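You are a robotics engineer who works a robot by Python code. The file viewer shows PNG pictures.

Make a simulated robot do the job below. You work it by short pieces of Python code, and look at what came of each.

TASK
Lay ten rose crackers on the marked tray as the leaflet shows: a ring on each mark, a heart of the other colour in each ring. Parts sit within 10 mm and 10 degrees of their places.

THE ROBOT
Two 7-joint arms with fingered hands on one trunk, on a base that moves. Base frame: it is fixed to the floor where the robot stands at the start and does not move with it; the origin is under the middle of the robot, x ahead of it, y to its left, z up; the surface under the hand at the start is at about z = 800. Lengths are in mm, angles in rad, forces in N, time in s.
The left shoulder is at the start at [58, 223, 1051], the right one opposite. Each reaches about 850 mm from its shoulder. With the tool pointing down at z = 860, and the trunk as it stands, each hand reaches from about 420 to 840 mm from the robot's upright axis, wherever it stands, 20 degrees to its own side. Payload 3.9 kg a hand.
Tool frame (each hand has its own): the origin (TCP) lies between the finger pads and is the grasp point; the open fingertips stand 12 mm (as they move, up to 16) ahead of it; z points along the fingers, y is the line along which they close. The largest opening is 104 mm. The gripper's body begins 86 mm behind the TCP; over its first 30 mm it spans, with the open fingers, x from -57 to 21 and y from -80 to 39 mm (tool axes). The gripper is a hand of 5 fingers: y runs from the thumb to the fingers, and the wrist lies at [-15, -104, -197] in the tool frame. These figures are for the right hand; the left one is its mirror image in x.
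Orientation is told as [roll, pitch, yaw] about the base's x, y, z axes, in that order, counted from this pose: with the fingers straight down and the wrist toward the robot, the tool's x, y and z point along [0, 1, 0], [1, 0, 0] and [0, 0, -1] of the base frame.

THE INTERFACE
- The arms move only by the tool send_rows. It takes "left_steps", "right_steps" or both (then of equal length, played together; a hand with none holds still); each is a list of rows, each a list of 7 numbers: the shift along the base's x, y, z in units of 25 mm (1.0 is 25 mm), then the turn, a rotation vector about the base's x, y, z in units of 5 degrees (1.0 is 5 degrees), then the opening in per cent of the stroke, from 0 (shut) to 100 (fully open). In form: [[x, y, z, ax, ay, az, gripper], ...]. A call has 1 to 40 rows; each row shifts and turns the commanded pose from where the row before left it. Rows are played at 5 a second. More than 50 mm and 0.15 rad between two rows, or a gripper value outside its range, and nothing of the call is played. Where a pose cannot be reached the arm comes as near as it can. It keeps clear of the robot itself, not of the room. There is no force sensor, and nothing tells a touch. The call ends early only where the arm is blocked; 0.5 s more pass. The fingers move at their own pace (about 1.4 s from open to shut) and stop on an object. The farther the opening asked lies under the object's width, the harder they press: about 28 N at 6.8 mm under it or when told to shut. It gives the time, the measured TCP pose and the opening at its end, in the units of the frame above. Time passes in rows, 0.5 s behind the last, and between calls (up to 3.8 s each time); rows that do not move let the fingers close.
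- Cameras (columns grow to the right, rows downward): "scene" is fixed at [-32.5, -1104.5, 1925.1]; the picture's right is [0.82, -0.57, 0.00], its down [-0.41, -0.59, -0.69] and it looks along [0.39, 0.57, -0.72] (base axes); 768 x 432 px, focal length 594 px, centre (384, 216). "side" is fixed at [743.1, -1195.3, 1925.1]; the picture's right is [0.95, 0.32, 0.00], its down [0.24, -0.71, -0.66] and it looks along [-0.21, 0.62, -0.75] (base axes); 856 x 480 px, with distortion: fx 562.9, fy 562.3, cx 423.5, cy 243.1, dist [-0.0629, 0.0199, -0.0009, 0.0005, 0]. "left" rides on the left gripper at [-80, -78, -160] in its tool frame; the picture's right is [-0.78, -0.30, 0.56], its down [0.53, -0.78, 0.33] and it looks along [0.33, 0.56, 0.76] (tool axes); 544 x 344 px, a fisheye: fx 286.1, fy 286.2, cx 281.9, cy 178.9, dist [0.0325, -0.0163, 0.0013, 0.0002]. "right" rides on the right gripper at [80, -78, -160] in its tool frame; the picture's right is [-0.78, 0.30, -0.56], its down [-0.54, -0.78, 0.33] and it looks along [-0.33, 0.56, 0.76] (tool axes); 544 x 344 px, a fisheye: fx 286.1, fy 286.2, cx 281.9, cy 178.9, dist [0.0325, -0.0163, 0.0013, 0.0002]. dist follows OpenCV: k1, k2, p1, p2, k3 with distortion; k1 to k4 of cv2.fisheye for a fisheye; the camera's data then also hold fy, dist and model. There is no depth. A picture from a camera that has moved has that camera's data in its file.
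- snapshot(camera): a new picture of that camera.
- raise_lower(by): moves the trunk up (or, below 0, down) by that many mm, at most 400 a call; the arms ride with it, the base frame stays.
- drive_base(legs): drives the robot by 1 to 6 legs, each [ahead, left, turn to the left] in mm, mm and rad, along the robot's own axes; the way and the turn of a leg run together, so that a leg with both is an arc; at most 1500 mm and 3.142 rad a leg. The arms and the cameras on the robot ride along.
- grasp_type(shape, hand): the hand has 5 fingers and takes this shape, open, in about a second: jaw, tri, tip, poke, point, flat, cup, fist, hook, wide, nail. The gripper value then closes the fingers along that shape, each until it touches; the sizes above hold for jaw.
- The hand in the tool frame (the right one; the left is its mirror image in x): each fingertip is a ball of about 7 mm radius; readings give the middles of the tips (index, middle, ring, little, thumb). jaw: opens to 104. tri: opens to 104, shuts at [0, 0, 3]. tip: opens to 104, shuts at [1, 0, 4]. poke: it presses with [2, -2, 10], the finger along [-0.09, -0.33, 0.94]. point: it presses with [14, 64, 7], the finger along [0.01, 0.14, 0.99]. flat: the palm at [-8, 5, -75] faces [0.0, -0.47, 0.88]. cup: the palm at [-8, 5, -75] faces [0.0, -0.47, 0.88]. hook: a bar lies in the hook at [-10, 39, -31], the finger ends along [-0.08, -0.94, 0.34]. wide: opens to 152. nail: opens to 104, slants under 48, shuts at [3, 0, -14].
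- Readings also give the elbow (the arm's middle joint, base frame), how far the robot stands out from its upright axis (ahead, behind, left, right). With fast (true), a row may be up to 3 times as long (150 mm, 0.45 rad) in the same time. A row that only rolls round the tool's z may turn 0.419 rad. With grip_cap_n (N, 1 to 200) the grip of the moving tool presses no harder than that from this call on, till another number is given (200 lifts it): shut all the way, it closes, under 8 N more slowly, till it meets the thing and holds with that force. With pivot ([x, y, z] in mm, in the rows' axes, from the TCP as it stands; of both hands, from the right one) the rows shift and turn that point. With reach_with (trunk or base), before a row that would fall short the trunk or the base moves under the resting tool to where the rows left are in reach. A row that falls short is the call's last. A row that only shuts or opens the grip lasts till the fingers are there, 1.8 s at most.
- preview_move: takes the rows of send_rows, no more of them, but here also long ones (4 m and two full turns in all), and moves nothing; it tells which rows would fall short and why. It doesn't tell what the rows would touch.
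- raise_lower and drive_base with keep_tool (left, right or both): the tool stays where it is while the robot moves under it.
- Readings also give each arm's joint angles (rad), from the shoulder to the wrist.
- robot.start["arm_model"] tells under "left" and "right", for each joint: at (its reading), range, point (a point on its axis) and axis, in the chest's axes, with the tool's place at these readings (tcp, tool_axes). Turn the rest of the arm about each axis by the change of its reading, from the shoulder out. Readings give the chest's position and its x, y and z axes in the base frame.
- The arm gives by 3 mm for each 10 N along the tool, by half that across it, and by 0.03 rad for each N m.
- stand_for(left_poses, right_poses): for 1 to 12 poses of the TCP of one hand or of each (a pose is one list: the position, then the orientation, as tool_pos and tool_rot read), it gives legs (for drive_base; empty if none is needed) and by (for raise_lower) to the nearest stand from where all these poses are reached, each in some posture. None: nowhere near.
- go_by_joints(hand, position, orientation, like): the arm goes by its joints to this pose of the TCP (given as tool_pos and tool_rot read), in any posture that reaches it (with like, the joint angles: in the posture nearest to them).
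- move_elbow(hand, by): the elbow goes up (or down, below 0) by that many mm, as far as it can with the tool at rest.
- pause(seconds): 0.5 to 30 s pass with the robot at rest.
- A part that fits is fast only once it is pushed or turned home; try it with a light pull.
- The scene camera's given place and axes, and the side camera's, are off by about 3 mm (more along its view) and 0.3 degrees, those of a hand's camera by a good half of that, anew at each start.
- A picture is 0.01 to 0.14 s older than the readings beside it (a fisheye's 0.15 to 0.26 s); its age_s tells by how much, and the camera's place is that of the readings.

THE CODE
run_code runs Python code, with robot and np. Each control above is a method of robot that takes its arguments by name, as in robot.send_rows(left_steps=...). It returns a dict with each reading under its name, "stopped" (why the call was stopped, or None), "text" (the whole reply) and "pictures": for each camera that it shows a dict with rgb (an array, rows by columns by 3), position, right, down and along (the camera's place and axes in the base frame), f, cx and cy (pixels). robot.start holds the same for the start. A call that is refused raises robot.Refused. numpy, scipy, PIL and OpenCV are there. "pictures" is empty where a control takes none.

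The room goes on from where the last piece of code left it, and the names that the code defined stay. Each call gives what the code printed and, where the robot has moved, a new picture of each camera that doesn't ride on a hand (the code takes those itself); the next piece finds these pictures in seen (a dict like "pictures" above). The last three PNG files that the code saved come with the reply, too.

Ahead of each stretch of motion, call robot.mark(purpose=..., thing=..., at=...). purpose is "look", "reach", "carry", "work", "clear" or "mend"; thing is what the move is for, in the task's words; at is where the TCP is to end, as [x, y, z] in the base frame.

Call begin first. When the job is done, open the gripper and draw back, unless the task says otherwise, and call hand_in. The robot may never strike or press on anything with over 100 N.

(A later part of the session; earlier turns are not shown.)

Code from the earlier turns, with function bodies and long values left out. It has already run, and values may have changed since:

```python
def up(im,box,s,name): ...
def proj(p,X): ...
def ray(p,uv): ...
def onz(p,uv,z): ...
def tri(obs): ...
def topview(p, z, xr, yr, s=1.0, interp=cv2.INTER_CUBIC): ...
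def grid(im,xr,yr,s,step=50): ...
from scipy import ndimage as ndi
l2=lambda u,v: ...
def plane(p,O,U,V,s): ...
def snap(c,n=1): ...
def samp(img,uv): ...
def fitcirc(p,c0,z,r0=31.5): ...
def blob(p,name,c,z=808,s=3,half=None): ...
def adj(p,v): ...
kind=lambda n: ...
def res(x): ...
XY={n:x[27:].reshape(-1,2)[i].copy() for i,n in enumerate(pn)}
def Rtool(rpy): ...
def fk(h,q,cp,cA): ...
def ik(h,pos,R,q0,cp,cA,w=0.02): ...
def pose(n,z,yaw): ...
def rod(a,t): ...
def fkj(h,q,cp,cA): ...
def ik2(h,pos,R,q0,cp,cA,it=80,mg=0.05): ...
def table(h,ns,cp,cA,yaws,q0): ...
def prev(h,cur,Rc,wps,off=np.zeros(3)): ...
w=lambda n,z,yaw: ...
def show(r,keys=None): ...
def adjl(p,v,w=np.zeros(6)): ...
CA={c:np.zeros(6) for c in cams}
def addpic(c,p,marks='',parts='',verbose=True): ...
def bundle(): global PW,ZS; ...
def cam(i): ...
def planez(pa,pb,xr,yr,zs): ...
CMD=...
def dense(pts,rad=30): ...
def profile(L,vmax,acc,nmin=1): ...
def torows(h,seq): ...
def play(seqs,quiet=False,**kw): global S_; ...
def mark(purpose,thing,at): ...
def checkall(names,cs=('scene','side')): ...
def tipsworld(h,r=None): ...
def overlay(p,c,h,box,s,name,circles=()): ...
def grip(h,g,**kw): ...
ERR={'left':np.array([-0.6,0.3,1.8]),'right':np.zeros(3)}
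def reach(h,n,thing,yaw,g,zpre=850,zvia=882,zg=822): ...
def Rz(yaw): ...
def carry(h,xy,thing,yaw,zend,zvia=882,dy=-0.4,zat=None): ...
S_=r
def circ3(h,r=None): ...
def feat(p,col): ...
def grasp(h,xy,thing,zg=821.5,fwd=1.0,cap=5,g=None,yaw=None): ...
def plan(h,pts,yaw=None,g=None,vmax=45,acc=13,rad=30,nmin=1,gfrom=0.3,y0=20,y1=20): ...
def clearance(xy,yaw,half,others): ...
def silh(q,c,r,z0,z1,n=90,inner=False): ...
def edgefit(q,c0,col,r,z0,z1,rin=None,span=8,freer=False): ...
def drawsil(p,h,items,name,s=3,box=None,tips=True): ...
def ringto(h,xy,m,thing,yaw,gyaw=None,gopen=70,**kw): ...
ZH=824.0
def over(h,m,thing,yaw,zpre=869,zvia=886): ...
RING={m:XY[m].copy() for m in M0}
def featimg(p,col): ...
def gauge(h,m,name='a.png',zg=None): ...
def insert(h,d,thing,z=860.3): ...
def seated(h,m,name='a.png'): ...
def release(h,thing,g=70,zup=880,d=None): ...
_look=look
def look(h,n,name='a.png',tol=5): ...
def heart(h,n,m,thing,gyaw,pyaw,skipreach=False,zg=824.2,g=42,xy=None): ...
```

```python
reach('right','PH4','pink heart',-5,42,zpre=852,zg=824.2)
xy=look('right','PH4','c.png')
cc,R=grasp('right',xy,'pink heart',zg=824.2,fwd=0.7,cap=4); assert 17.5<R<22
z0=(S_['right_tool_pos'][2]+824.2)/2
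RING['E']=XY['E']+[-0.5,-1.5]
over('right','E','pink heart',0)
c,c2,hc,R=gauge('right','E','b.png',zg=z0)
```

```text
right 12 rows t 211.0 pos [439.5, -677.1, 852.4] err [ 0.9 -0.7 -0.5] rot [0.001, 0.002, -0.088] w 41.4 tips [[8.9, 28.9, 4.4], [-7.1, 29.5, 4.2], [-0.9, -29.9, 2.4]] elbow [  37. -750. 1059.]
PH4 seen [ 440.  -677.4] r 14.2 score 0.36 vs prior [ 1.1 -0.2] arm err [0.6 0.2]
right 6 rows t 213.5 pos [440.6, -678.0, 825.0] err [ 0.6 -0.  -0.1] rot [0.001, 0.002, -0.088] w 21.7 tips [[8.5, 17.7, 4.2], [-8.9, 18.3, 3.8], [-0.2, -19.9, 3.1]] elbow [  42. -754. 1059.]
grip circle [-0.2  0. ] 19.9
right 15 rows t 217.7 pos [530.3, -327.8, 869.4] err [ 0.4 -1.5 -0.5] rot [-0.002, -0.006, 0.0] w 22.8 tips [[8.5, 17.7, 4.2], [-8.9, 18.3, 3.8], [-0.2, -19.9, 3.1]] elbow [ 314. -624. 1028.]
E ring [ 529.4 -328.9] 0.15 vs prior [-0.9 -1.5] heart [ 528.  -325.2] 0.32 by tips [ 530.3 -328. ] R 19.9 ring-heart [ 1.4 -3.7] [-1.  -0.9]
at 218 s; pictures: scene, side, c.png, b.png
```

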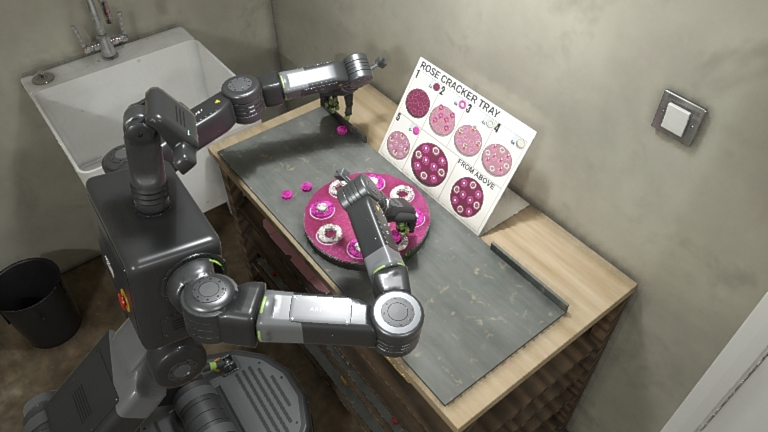

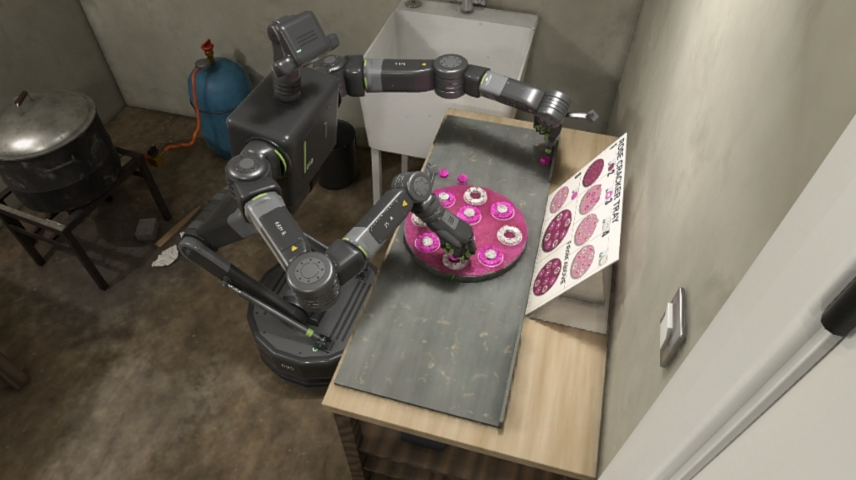

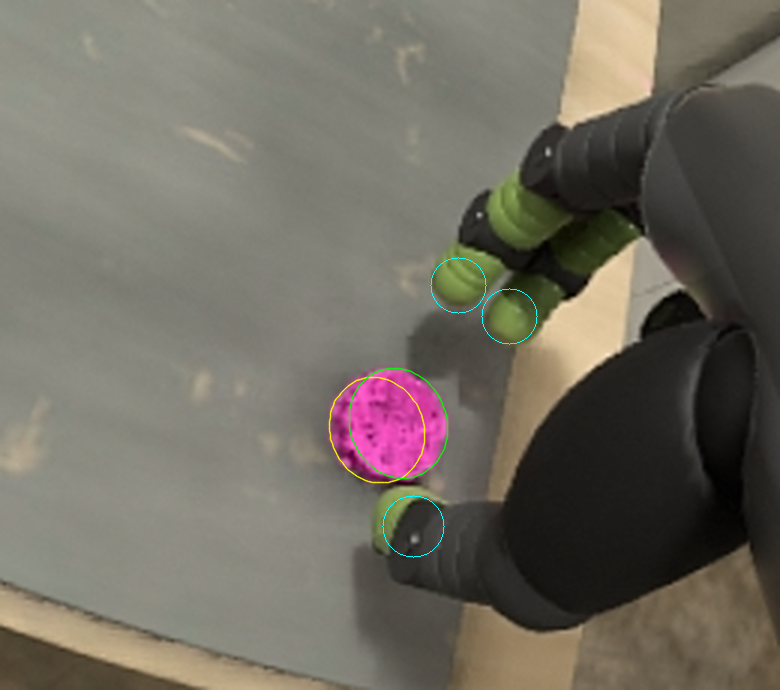

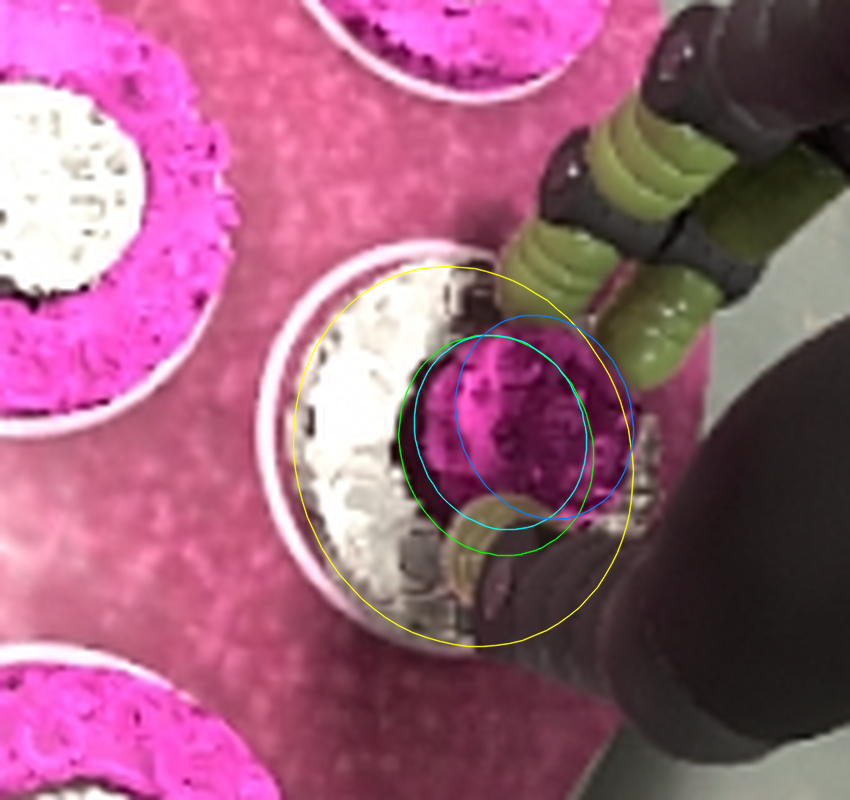

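```python
_fi2=featimg
def featimg(p,col):
    im=p['rgb'].astype(float); R_,G_,B_=im[...,0],im[...,1],im[...,2]
    if col=='m': return np.clip((B_-G_)/(R_+60),0.2,0.38)*6
    return _fi2(p,col)
def gauge(h,m,name='a.png',zg=None):
    p=snap(h,2); q=adjl(p,CA[h]); col='w' if m in('N','S','E','W') else 'p'; yaw=CMD[h]['yaw']
    c,r,sc=edgefit(q,RING[m],col,29.4,840,848,rin=16.5,span=4.5)
    tp=np.array(S_[h+'_tool_pos']); cc,R=circ3(h); hc=tp[:2]+(Rz(yaw)@np.r_[cc,0])[:2]; zb=tp[2]-((zg or ZH)-810)
    c2,r2,sc2=edgefit(q,hc,'w' if col=='p' else 'm',14,zb+1,zb+13,span=1.5)
    print(m,'ring',np.round(c,1),round(sc,2),'vs prior',np.round(c-RING[m],1),'heart',np.round(c2,1),round(sc2,2),'by tips',np.round(hc,1),'R',round(R,1),'ring-heart',np.round(c-c2,1),np.round(c-hc,1))
    box=(230,150,400,310) if h=='left' else (160,150,330,310)
    overlay(p,h,None,box,5,name,[(*c,840,29.4,(255,255,0)),(*c,848,16.5,(0,255,0)),(*c2,zb+1,14,(0,255,255)),(*c2,zb+13,14,(0,128,255))])
    return c,c2,hc,R
c,c2,hc,R=gauge('right','E','b.png',zg=z0)
```

```text
E ring [ 529.3 -328.8] 0.15 vs prior [-0.9 -1.5] heart [ 526.6 -326.1] 0.22 by tips [ 530.3 -328. ] R 19.9 ring-heart [ 2.8 -2.8] [-1.  -0.8]
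at 218 s; pictures: b.png
```

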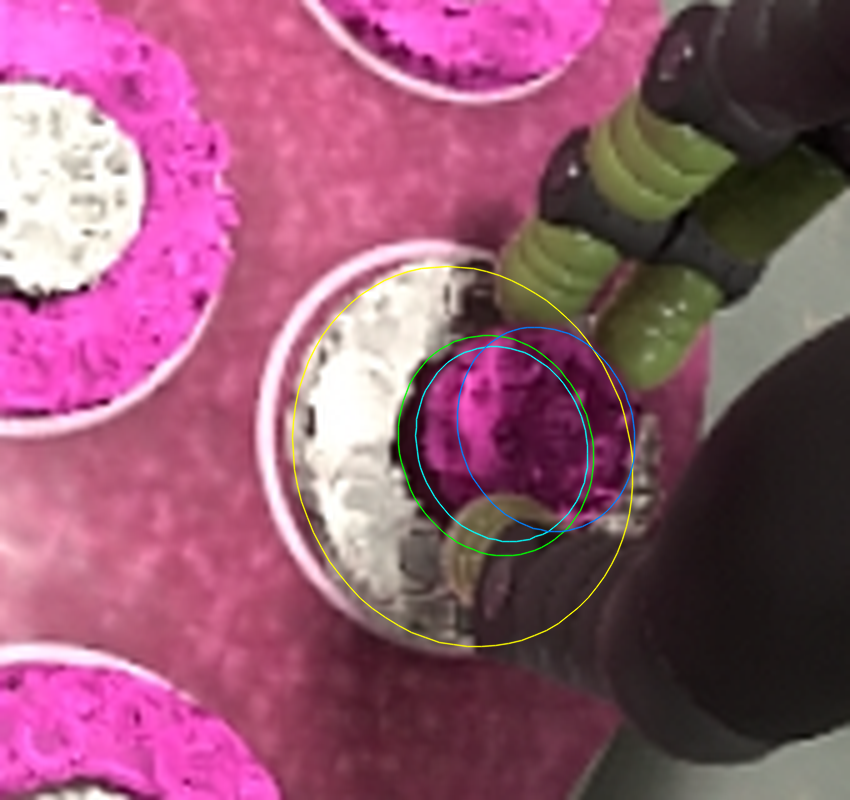

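```python
insert('right',np.array([0.3,-0.8]),'pink heart',z=859.6)
c,c2,hc,R=gauge('right','E','b.png',zg=z0)
```

```text
right 3 rows t 218.8 pos [530.5, -327.4, 860.3] err [ 0.3 -0.3 -0.2] rot [-0.002, -0.006, 0.0] w 22.8 tips [[8.5, 17.7, 4.2], [-8.9, 18.3, 3.8], [-0.2, -19.9, 3.1]] elbow [ 315. -626. 1029.]
E ring [ 530.3 -328.9] 0.15 vs prior [ 0.  -1.5] heart [ 527.6 -326.8] 0.22 by tips [ 530.5 -327.6] R 19.9 ring-heart [ 2.7 -2.1] [-0.3 -1.3]
at 219 s; pictures: scene, side, b.png
```

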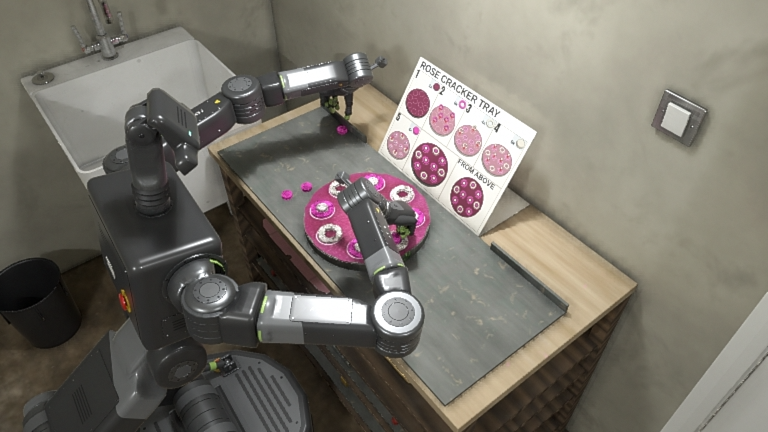

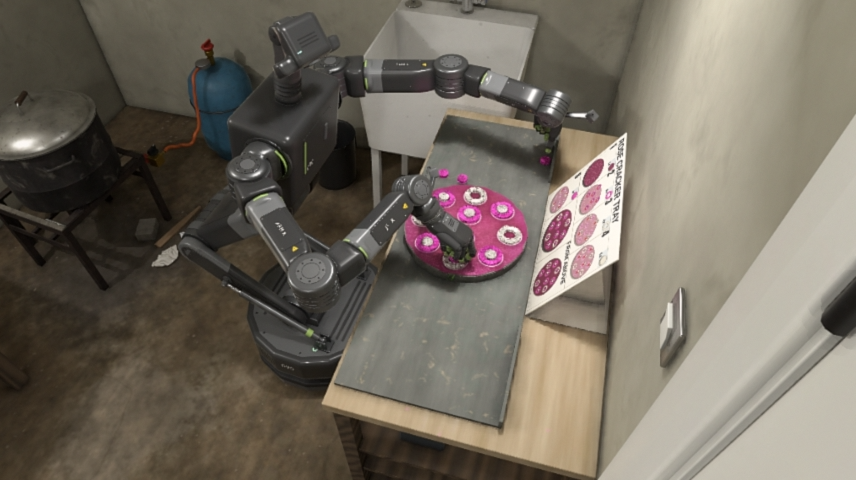

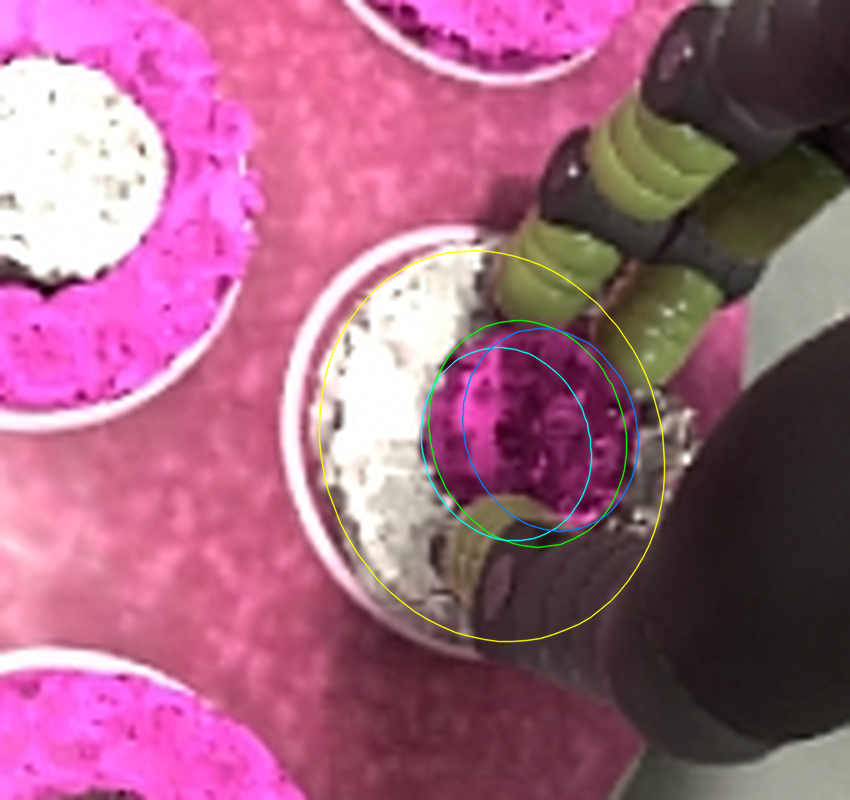

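```python
release('right','pink heart',g=34,zup=884)
seated('right','E')
xyL=look('left','PH1','c.png'); print(np.round(tipsworld('left'),1))
```

```text
right 4 rows t 221.0 pos [531.1, -328.1, 883.6] err [ 0.9 -1.  -0.4] rot [0.0, -0.006, 0.0] w 34.3 tips [[9.2, 24.0, 4.3], [-9.0, 25.1, 3.7], [-0.2, -25.8, 3.5]] elbow [ 319. -624. 1036.]
E ring [ 530.2 -327.4] 0.23 vs mark [-0.5 -1.5] heart-ring [-0.2  1.3] 0.39
PH1 seen [669.  147.8] r 13.7 score 0.33 vs prior [-1.7  1.4] arm err [1.  1.7]
[[676.3 175.9 875.6]
 [658.2 173.9 876.1]
 [647.8 138.  934.7]
 [636.5 135.  941. ]
 [675.2 120.  875.7]]
at 221 s; pictures: scene, side, a.png, c.png
```

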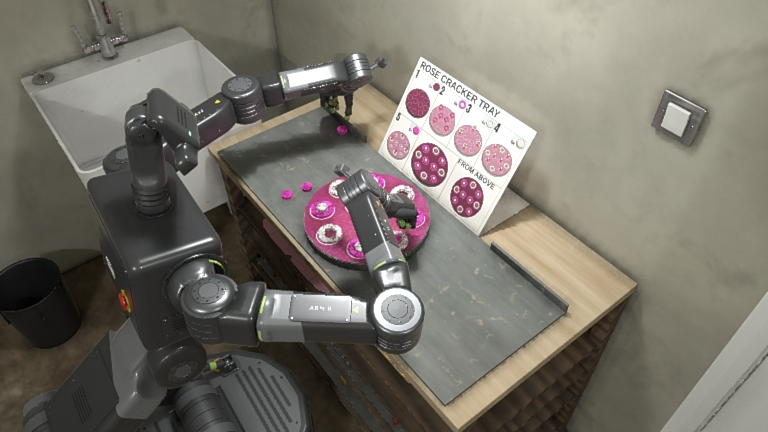

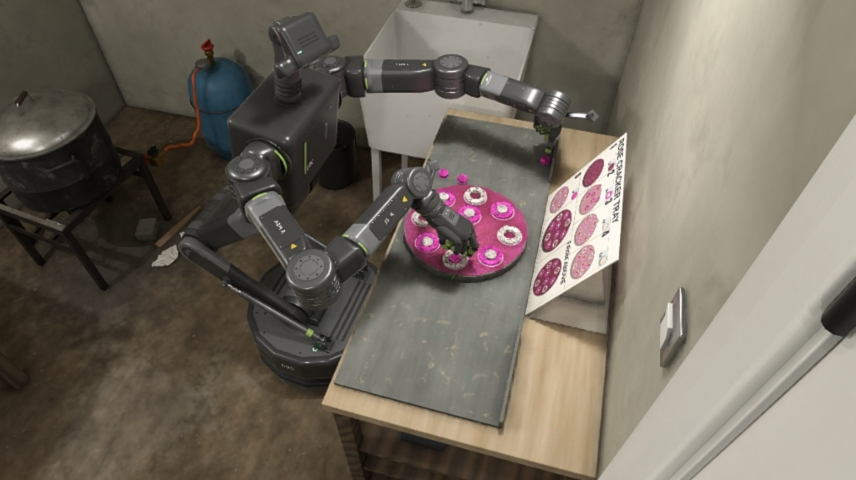

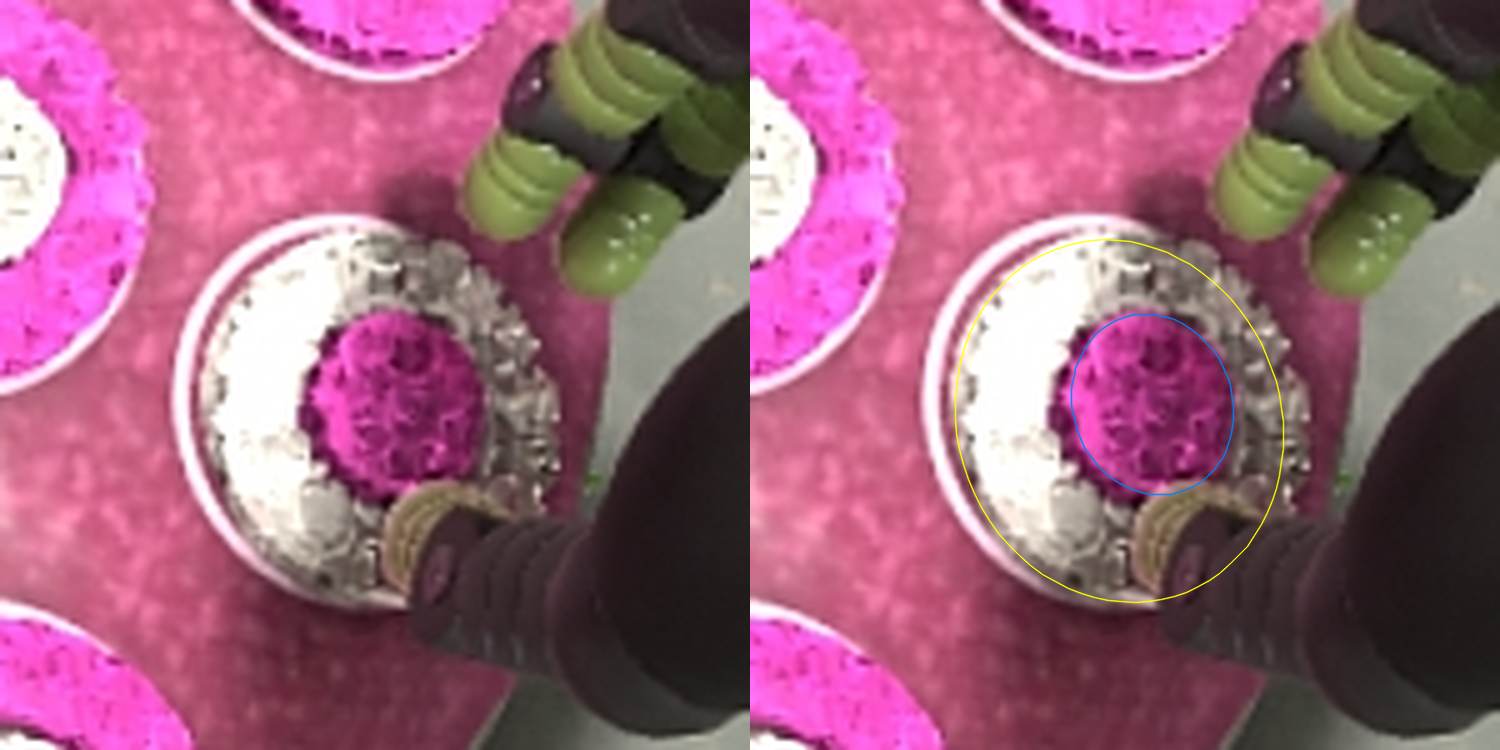

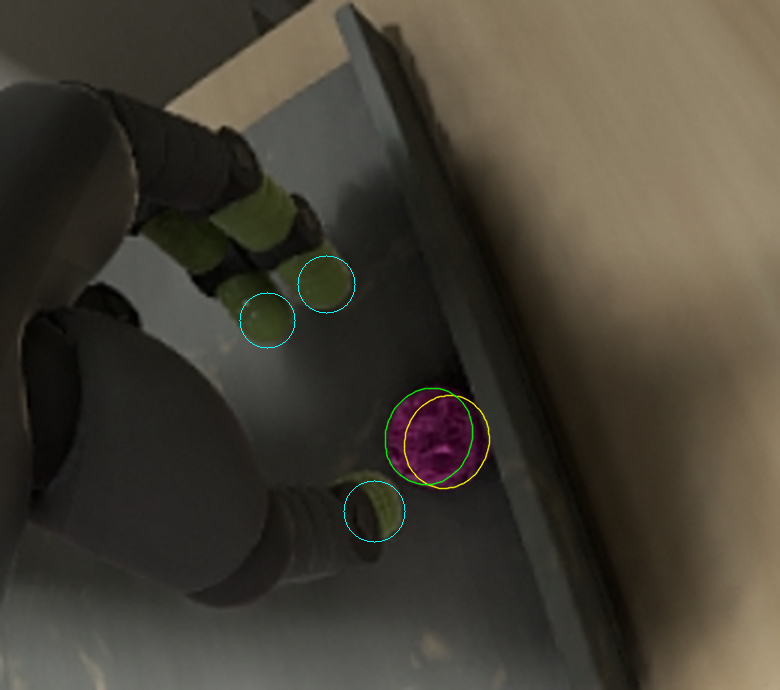

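```python
t=np.array([430,-650,935.]); mark('clear','pink heart',t)
play({'right':plan('right',[t],yaw=0,g=100)})
ERR['left']=np.array([-0.3,0.3,0.6])
cc,R=grasp('left',[669.3,145.6],'pink heart',zg=824.2,fwd=0.7,cap=4); assert 17.5<R<22
z0=(S_['left_tool_pos'][2]+824.2)/2
def over(h,m,thing,yaw,zpre=869,zvia=886,y0=20):
    c=CMD[h]['p']; cc,R=circ3(h); off=(Rz(yaw)@np.r_[cc,0])[:2]
    t=np.r_[RING[m]-off,zpre]; mark('carry',thing,np.r_[t[:2],860]); t=t-ERR[h]
    seq=plan(h,[np.r_[c[:2],zvia],np.r_[t[:2],zvia],t],yaw=yaw,vmax=42,acc=9,rad=25,y0=y0)
    return play({h:seq})
RING['N']=XY['N']+[-0.5,0]
over('left','N','pink heart',15,y0=40)
c,c2,hc,R=gauge('left','N','b.png',zg=z0)
```

```text
right 11 rows t 224.3 pos [429.5, -650.6, 934.2] err [-0.5 -0.6 -0.8] rot [0.0, -0.005, 0.0] w 95.7 tips [[8.9, 57.8, 3.5], [-8.6, 59.4, 4.1], [0.5, -60.6, 1.1]] elbow [  42. -749. 1061.]
left 8 rows t 227.0 pos [668.8, 146.9, 824.5] err [-0.7  0.9  0.9] rot [0.005, 0.0, 1.707] w 16.2 tips [[-9.6, 18.6, 5.0], [8.8, 15.8, 3.7], [1.1, -19.3, 3.3]] elbow [ 375.  113. 1039.]
grip circle [0.4 0.1] 19.4
left 17 rows t 230.9 pos [640.3, -202.6, 870.9] err [-0.1  1.9  2.5] rot [-0.001, 0.002, 0.265] w 18.1 tips [[-8.8, 19.0, 4.5], [8.8, 15.8, 3.7], [0.7, -18.8, 2.5]] elbow [ 386.   50. 1062.]
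N ring [ 639.6 -206.4] 0.16 vs prior [-0.5 -2.6] heart [ 640.6 -207.7] 0.18 by tips [ 640.6 -202.2] R 19.2 ring-heart [-1.   1.2] [-1.  -4.3]
at 231 s; pictures: scene, side, b.png
```

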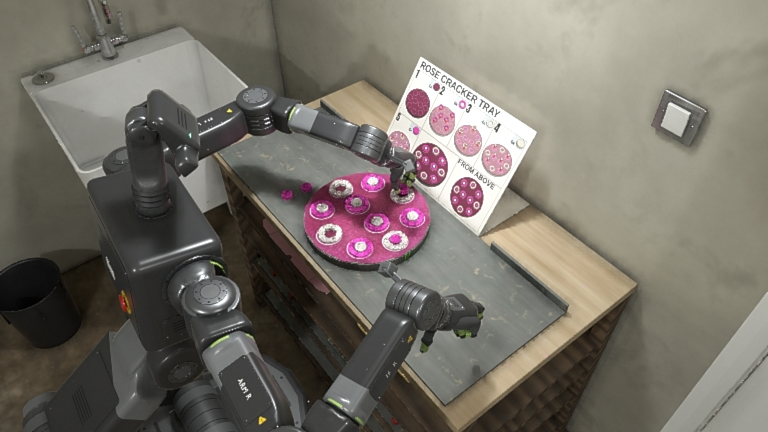

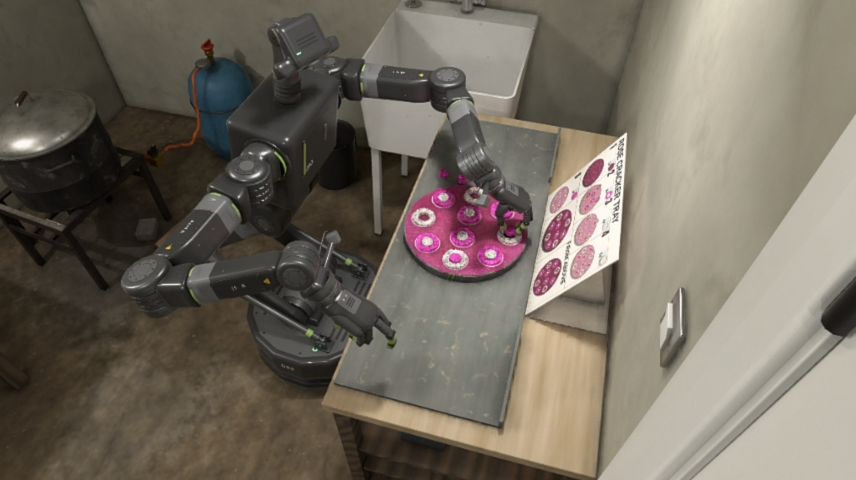

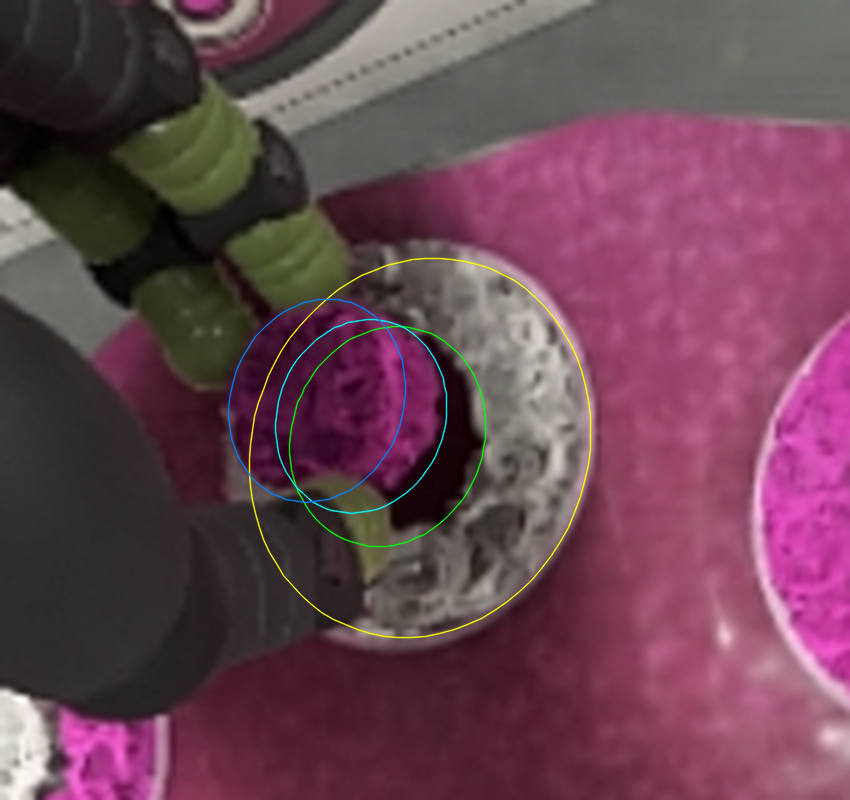

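```python
def circ3(h,r=None):
    T=np.array((r or S_)[h+'_fingertips'])[[0,1,4]][:,:2]
    a=abs(T[0,0]-T[1,0])/2; yf=T[:2,1].mean(); yt=T[2,1]
    y0=(yf**2+a*a-yt**2)/(2*(yf-yt)); R=y0-yt
    x0=(T[:2,0].mean()+T[2,0])/2
    if R<25: x0+=0.75*(T[0,1]-T[1,1])/(T[0,0]-T[1,0])*(yf-y0)
    return np.array([x0,y0]),R
print(circ3('left'))
insert('left',np.array([-0.9,0.9]),'pink heart',z=859.3)
c,c2,hc,R=gauge('left','N','b.png',zg=z0)
```

```text
(array([-1.97232546,  0.36961326]), np.float64(19.16961325966851))
left 3 rows t 232.3 pos [639.0, -203.4, 860.4] err [-0.5  0.2  1.7] rot [-0.001, 0.002, 0.265] w 18.4 tips [[-8.8, 18.9, 3.9], [8.8, 15.8, 3.7], [0.7, -18.8, 2.5]] elbow [ 386.   54. 1056.]
N ring [ 639.9 -206.3] 0.19 vs prior [-0.2 -2.5] heart [ 638.4 -206.5] 0.17 by tips [ 639.8 -205.1] R 19.1 ring-heart [1.5 0.3] [ 0.1 -1.1]
at 233 s; pictures: scene, side, b.png
```

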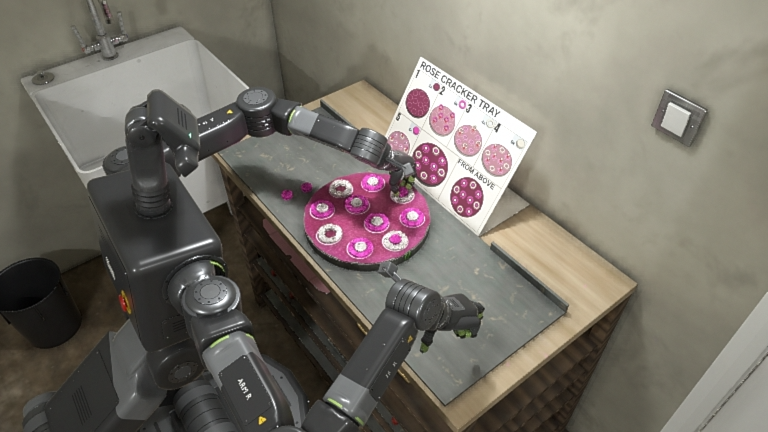

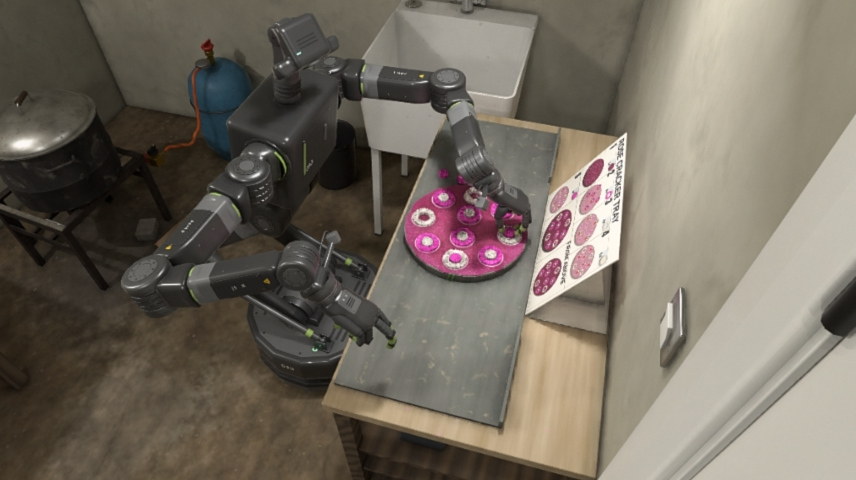

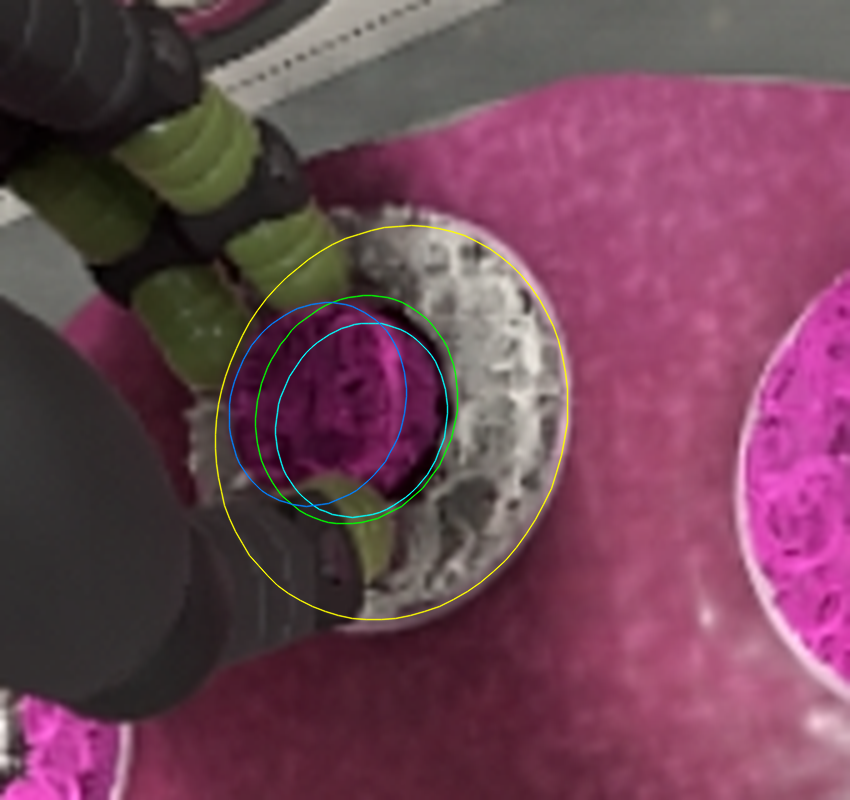

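```python
release('left','pink heart',g=34,zup=884)
seated('left','N')
txt=prev('left',CMD['left']['p'],Rz(15),[w('PH2',882,30),w('PH2',823,30),w('W',886,15),w('W',859,15),w('PH3',882,-40),w('PH3',823,-40),w('S',886,-25),w('S',859,-25)]); print(txt)
```

```text
left 4 rows t 234.9 pos [638.1, -202.8, 885.4] err [-1.4  0.8  1.4] rot [-0.001, 0.002, 0.265] w 35.4 tips [[-9.1, 24.7, 4.5], [8.8, 25.3, 4.5], [0.0, -26.2, 2.4]] elbow [ 382.   50. 1072.]
N ring [ 640. -207.] 0.3 vs mark [-0.6 -3.1] heart-ring [0.6 1.3] 0.39
every row is in reach
left fingertips at the last pose, as now bent (base frame): [[427.0, -234.0, 856.0], [435.0, -217.0, 856.0], [413.0, -189.0, 915.0], [417.0, -178.0, 922.0], [385.0, -204.0, 857.0]]
at 237 s; pictures: scene, side, a.png
```

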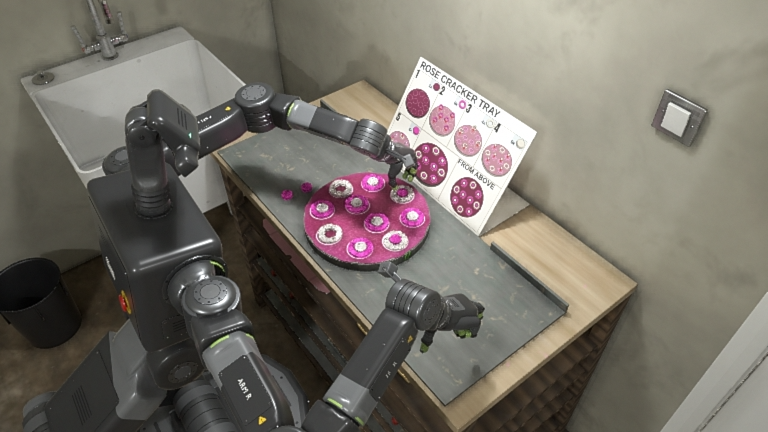

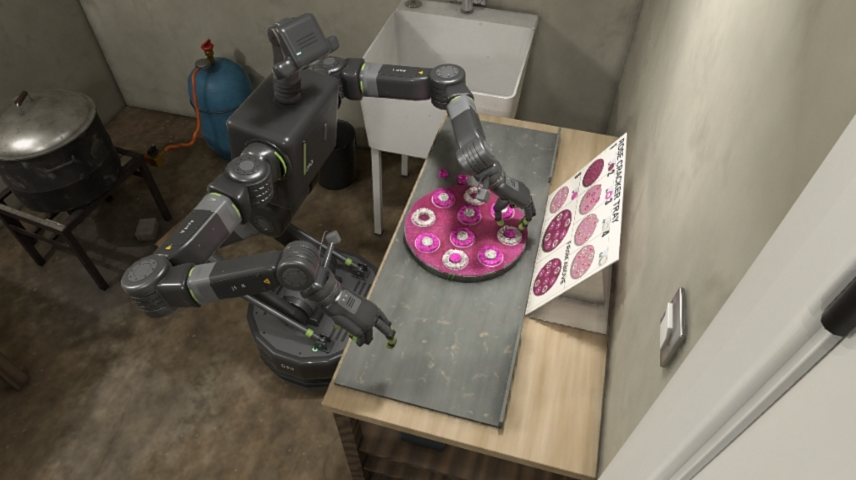

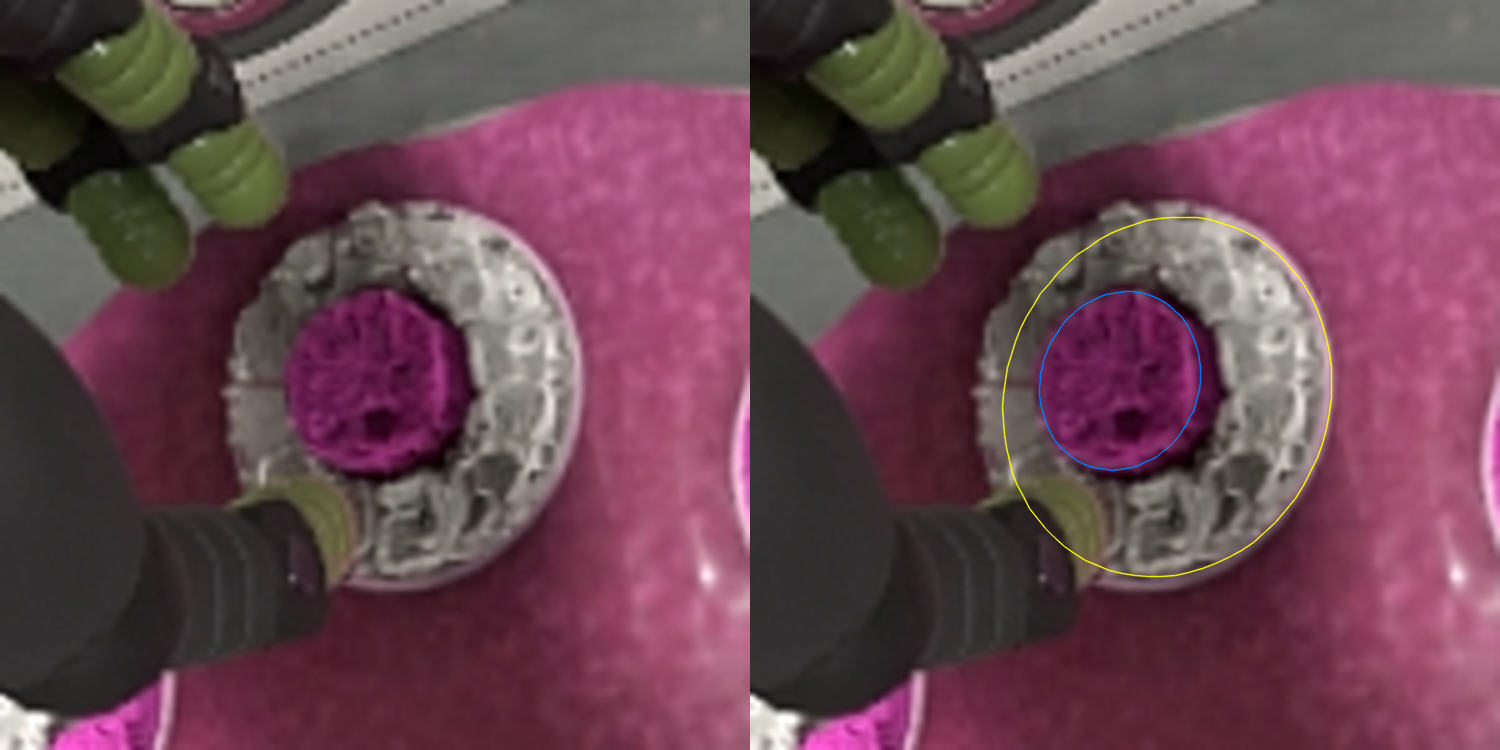

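```python
ERR['left']=np.array([-0.4,0.4,1.1])
def pheart(h,n,m,gyaw,pyaw,zg=824.2):
    thing='pink heart'
    reach(h,n,thing,gyaw,42,zpre=852,zg=zg,zvia=886)
    xy=look(h,n,'c.png')
    cc,R=grasp(h,xy,thing,zg=zg,fwd=0.7,cap=4); assert 17.5<R<22,'no heart'
    z0=(S_[h+'_tool_pos'][2]+zg)/2
    over(h,m,thing,pyaw)
    c,c2,hc,R=gauge(h,m,'b.png',zg=z0); d=c-(.3*c2+.7*hc); assert 17.5<R<22 and np.linalg.norm(d)<5,'check'
    insert(h,d,thing,z=859.6)
    c,c2,hc,R=gauge(h,m,'b.png',zg=z0); d=c-(.3*c2+.7*hc); print('left over',np.round(d,1))
pheart('left','PH2','W',30,15)
```

```text
left 10 rows t 239.3 pos [458.9, -11.8, 853.1] err [-0.1  0.4  2.2] rot [0.002, -0.001, 0.522] w 42.8 tips [[-8.2, 29.3, 4.2], [9.1, 29.7, 4.1], [1.4, -29.3, 2.6]] elbow [ 298.  245. 1056.]
PH2 seen [459.6 -11.4] r 14.3 score 0.35 vs prior [1.  0.3] arm err [ 0.3 -0. ]
left 6 rows t 242.1 pos [461.2, -9.6, 824.5] err [0.9 1.4 1.4] rot [0.002, -0.001, 0.522] w 20.2 tips [[-9.4, 15.1, 4.1], [8.3, 13.1, 3.6], [-0.7, -23.5, 3.1]] elbow [ 296.  245. 1042.]
grip circle [-2.1 -3.7] 19.8
left 9 rows t 244.4 pos [522.3, -89.0, 870.2] err [0.2 2.5 2.3] rot [0.0, 0.0, 0.261] w 19.0 tips [[-9.2, 15.2, 4.0], [8.8, 13.8, 3.6], [-0.1, -21.6, 3.0]] elbow [ 339.  192. 1065.]
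W ring [516.5 -98.1] 0.15 vs prior [-2.2 -4. ] heart [518.3 -93.2] 0.24 by tips [520.2 -90.7] R 19.2 ring-heart [-1.8 -4.9] [-3.7 -7.3]
Traceback (most recent call last):
  File "code58", line 13, in <module>
    pheart('left','PH2','W',30,15)
    ~~~~~~^^^^^^^^^^^^^^^^^^^^^^^^
  File "code58", line 10, in pheart
    c,c2,hc,R=gauge(h,m,'b.png',zg=z0); d=c-(.3*c2+.7*hc); assert 17.5<R<22 and np.linalg.norm(d)<5,'check'
                                                                  ^^^^^^^^^^^^^^^^^^^^^^^^^^^^^^^^^
AssertionError: check
at 245 s; pictures: scene, side, c.png, b.png
```

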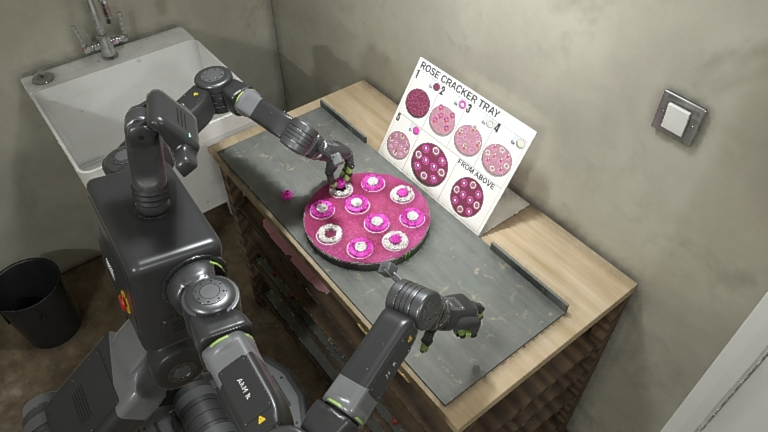

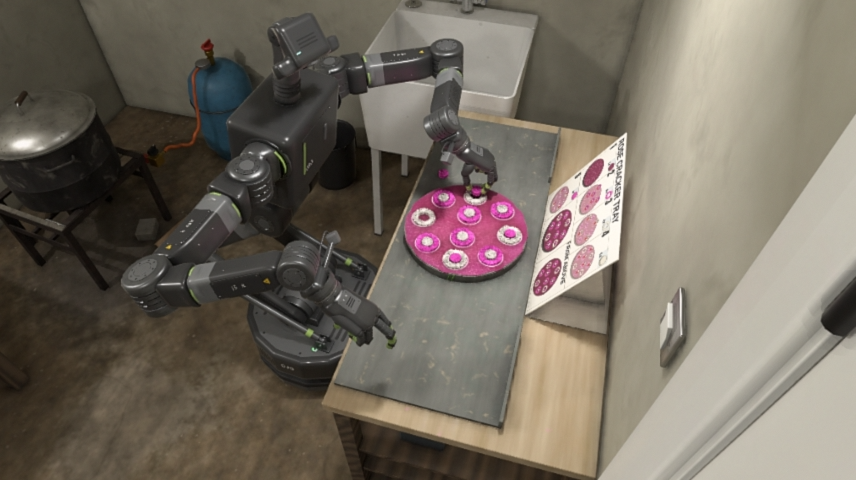

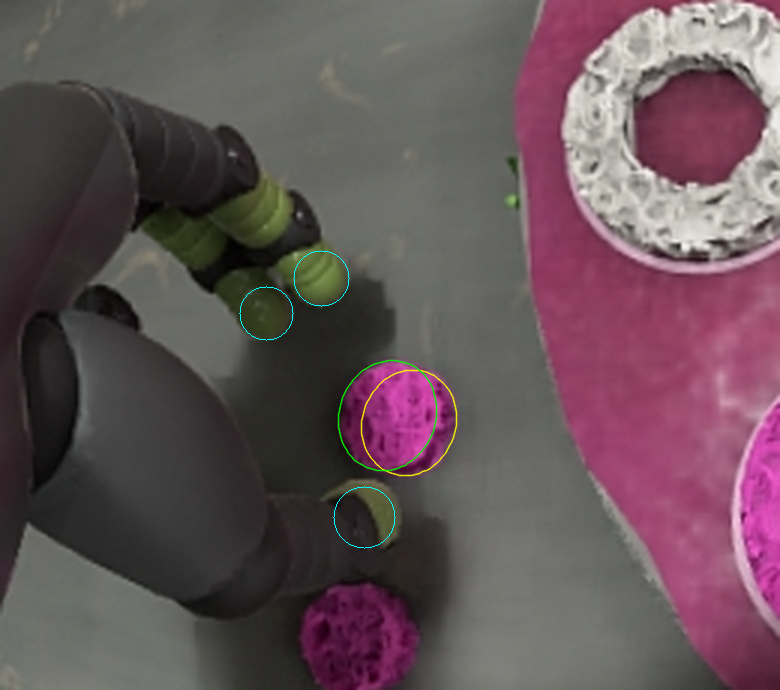

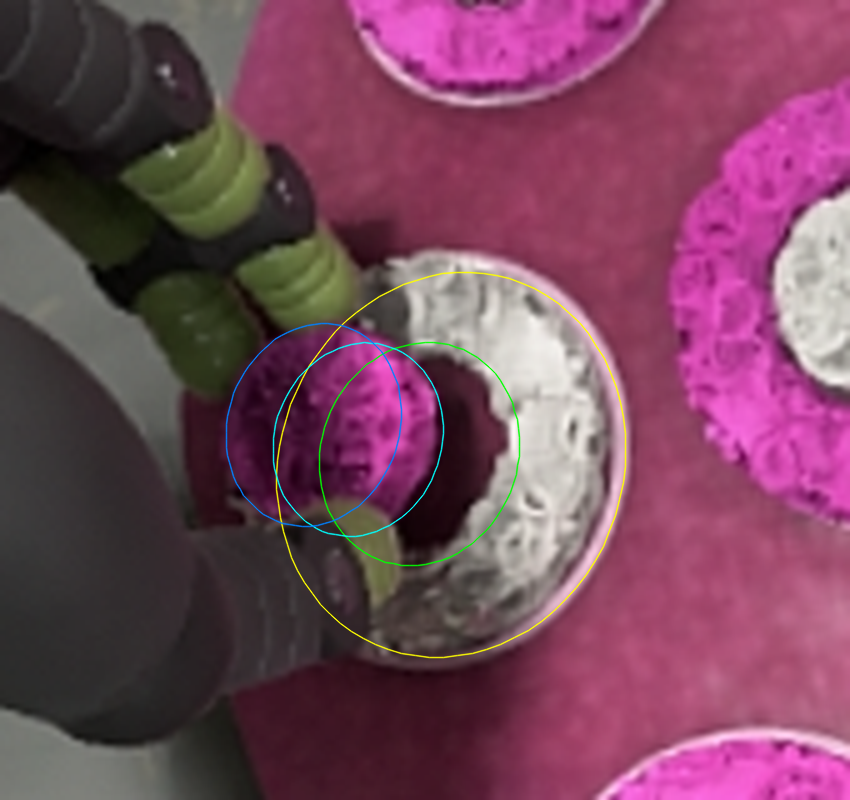

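```python
def holefit(h,m,p=None):
    p=p or snap(h,2); q=adjl(p,CA[h]); f=ndi.gaussian_filter(featimg(q,'w'),0.7); c0=RING[m]
    u=q['position'][:2]-c0; a0=np.arctan2(u[1],u[0]); a=a0+np.linspace(-1.15,1.15,50); N=np.c_[np.cos(a),np.sin(a)]
    def sc(c):
        g=lambda d: samp(f,proj(q,np.c_[c+(16.3+d)*N,np.full(len(a),848.)]))
        return -np.tanh((g(1)+g(2)-g(-1)-g(-2))/2/0.6).mean()
    G=np.arange(-6,6.1,.5); b=min((sc(c0+[i,j]),i,j) for i in G for j in G); return c0+b[1:],-b[0]
cH,s_=holefit('left','W'); print(cH,s_)
c,c2,hc,R=gauge('left','W','b.png',zg=824.3)
d=(cH+np.array([517.6,-96.1]))/2-(.5*c2+.5*hc); print(d)
insert('left',d*0.9,'pink heart',z=859.4)
c,c2,hc,R=gauge('left','W','b.png',zg=824.3); print(holefit('left','W'))
```

```text
[518.24962902 -95.09177596] 0.8100082842814806
W ring [517.4 -98.6] 0.15 vs prior [-1.4 -4.5] heart [518.3 -93. ] 0.24 by tips [520.2 -90.7] R 19.2 ring-heart [-0.9 -5.6] [-2.9 -7.9]
[-1.32578873 -3.71540069]
left 3 rows t 248.6 pos [521.1, -93.1, 860.3] err [0.2 1.7 2. ] rot [0.0, 0.0, 0.261] w 19.0 tips [[-9.2, 15.2, 4.0], [8.8, 13.8, 3.6], [-0.1, -21.6, 3.0]] elbow [ 343.  191. 1059.]
W ring [520.  -94.2] 0.17 vs prior [ 1.2 -0.1] heart [517.3 -96.4] 0.21 by tips [519.  -94.8] R 19.2 ring-heart [2.7 2.1] [0.9 0.6]
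(array([519.74962902, -94.59177596]), np.float64(0.6541807197217733))
at 250 s; pictures: scene, side, b.png
```

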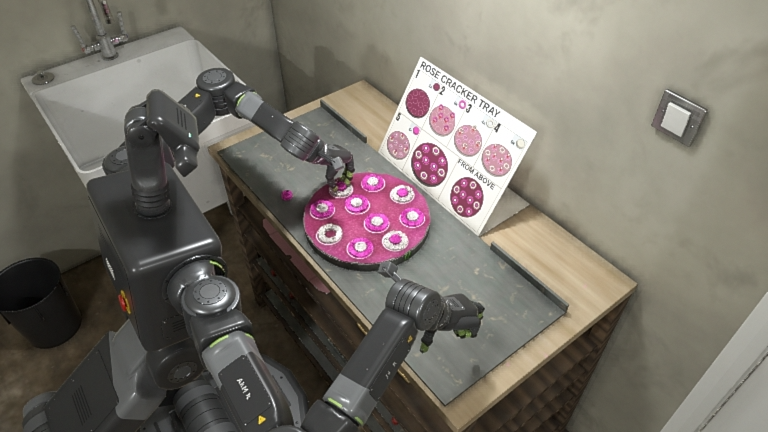

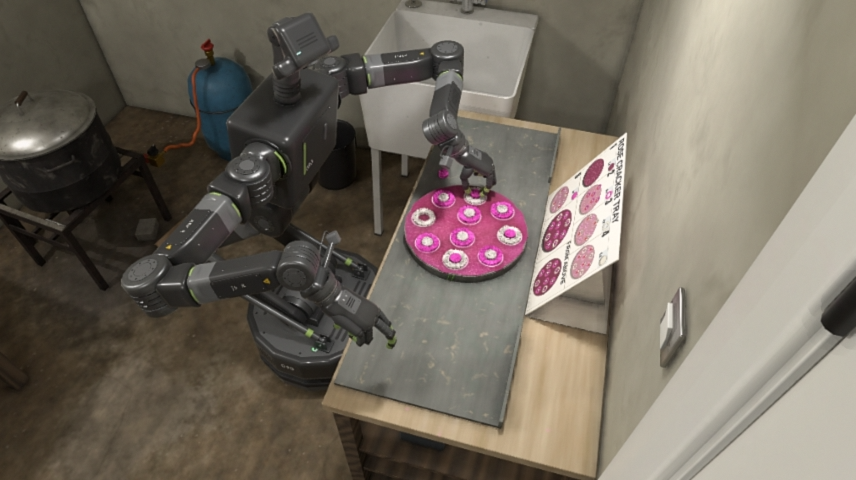

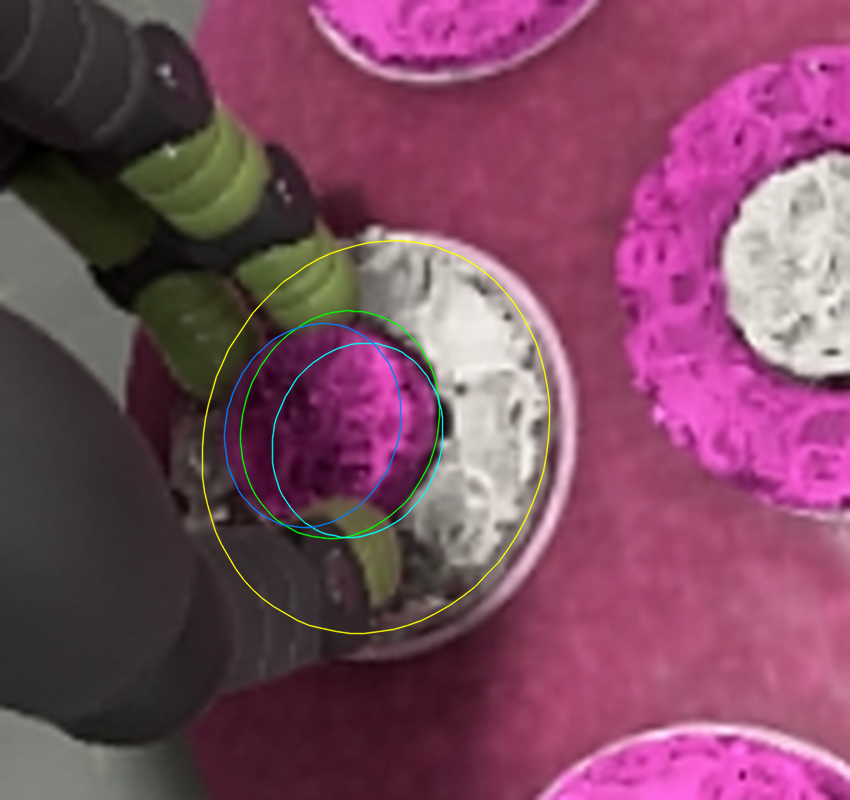

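```python
release('left','pink heart',g=34,zup=884)
seated('left','W')
ERR['left']=np.array([-0.2,0.9,1.5])
print(prev('left',CMD['left']['p'],Rz(15),[w('PH3',884,-35),w('PH3',822,-35),w('S',886,-25),w('S',858,-25)]))
```

```text
left 4 rows t 252.1 pos [520.0, -94.1, 883.7] err [-0.9  0.7 -0.3] rot [0.0, 0.0, 0.261] w 34.7 tips [[-8.6, 24.2, 3.9], [7.5, 25.2, 3.7], [0.2, -26.3, 2.6]] elbow [ 338.  192. 1071.]
W ring [519.9 -93.2] 0.22 vs mark [1.1 0.9] heart-ring [-0.6 -1.4] 0.39
every row is in reach
left fingertips at the last pose, as now bent (base frame): [[426.0, -233.0, 855.0], [434.0, -218.0, 855.0], [412.0, -189.0, 914.0], [416.0, -179.0, 921.0], [385.0, -204.0, 856.0]]
at 254 s; pictures: scene, side, a.png
```

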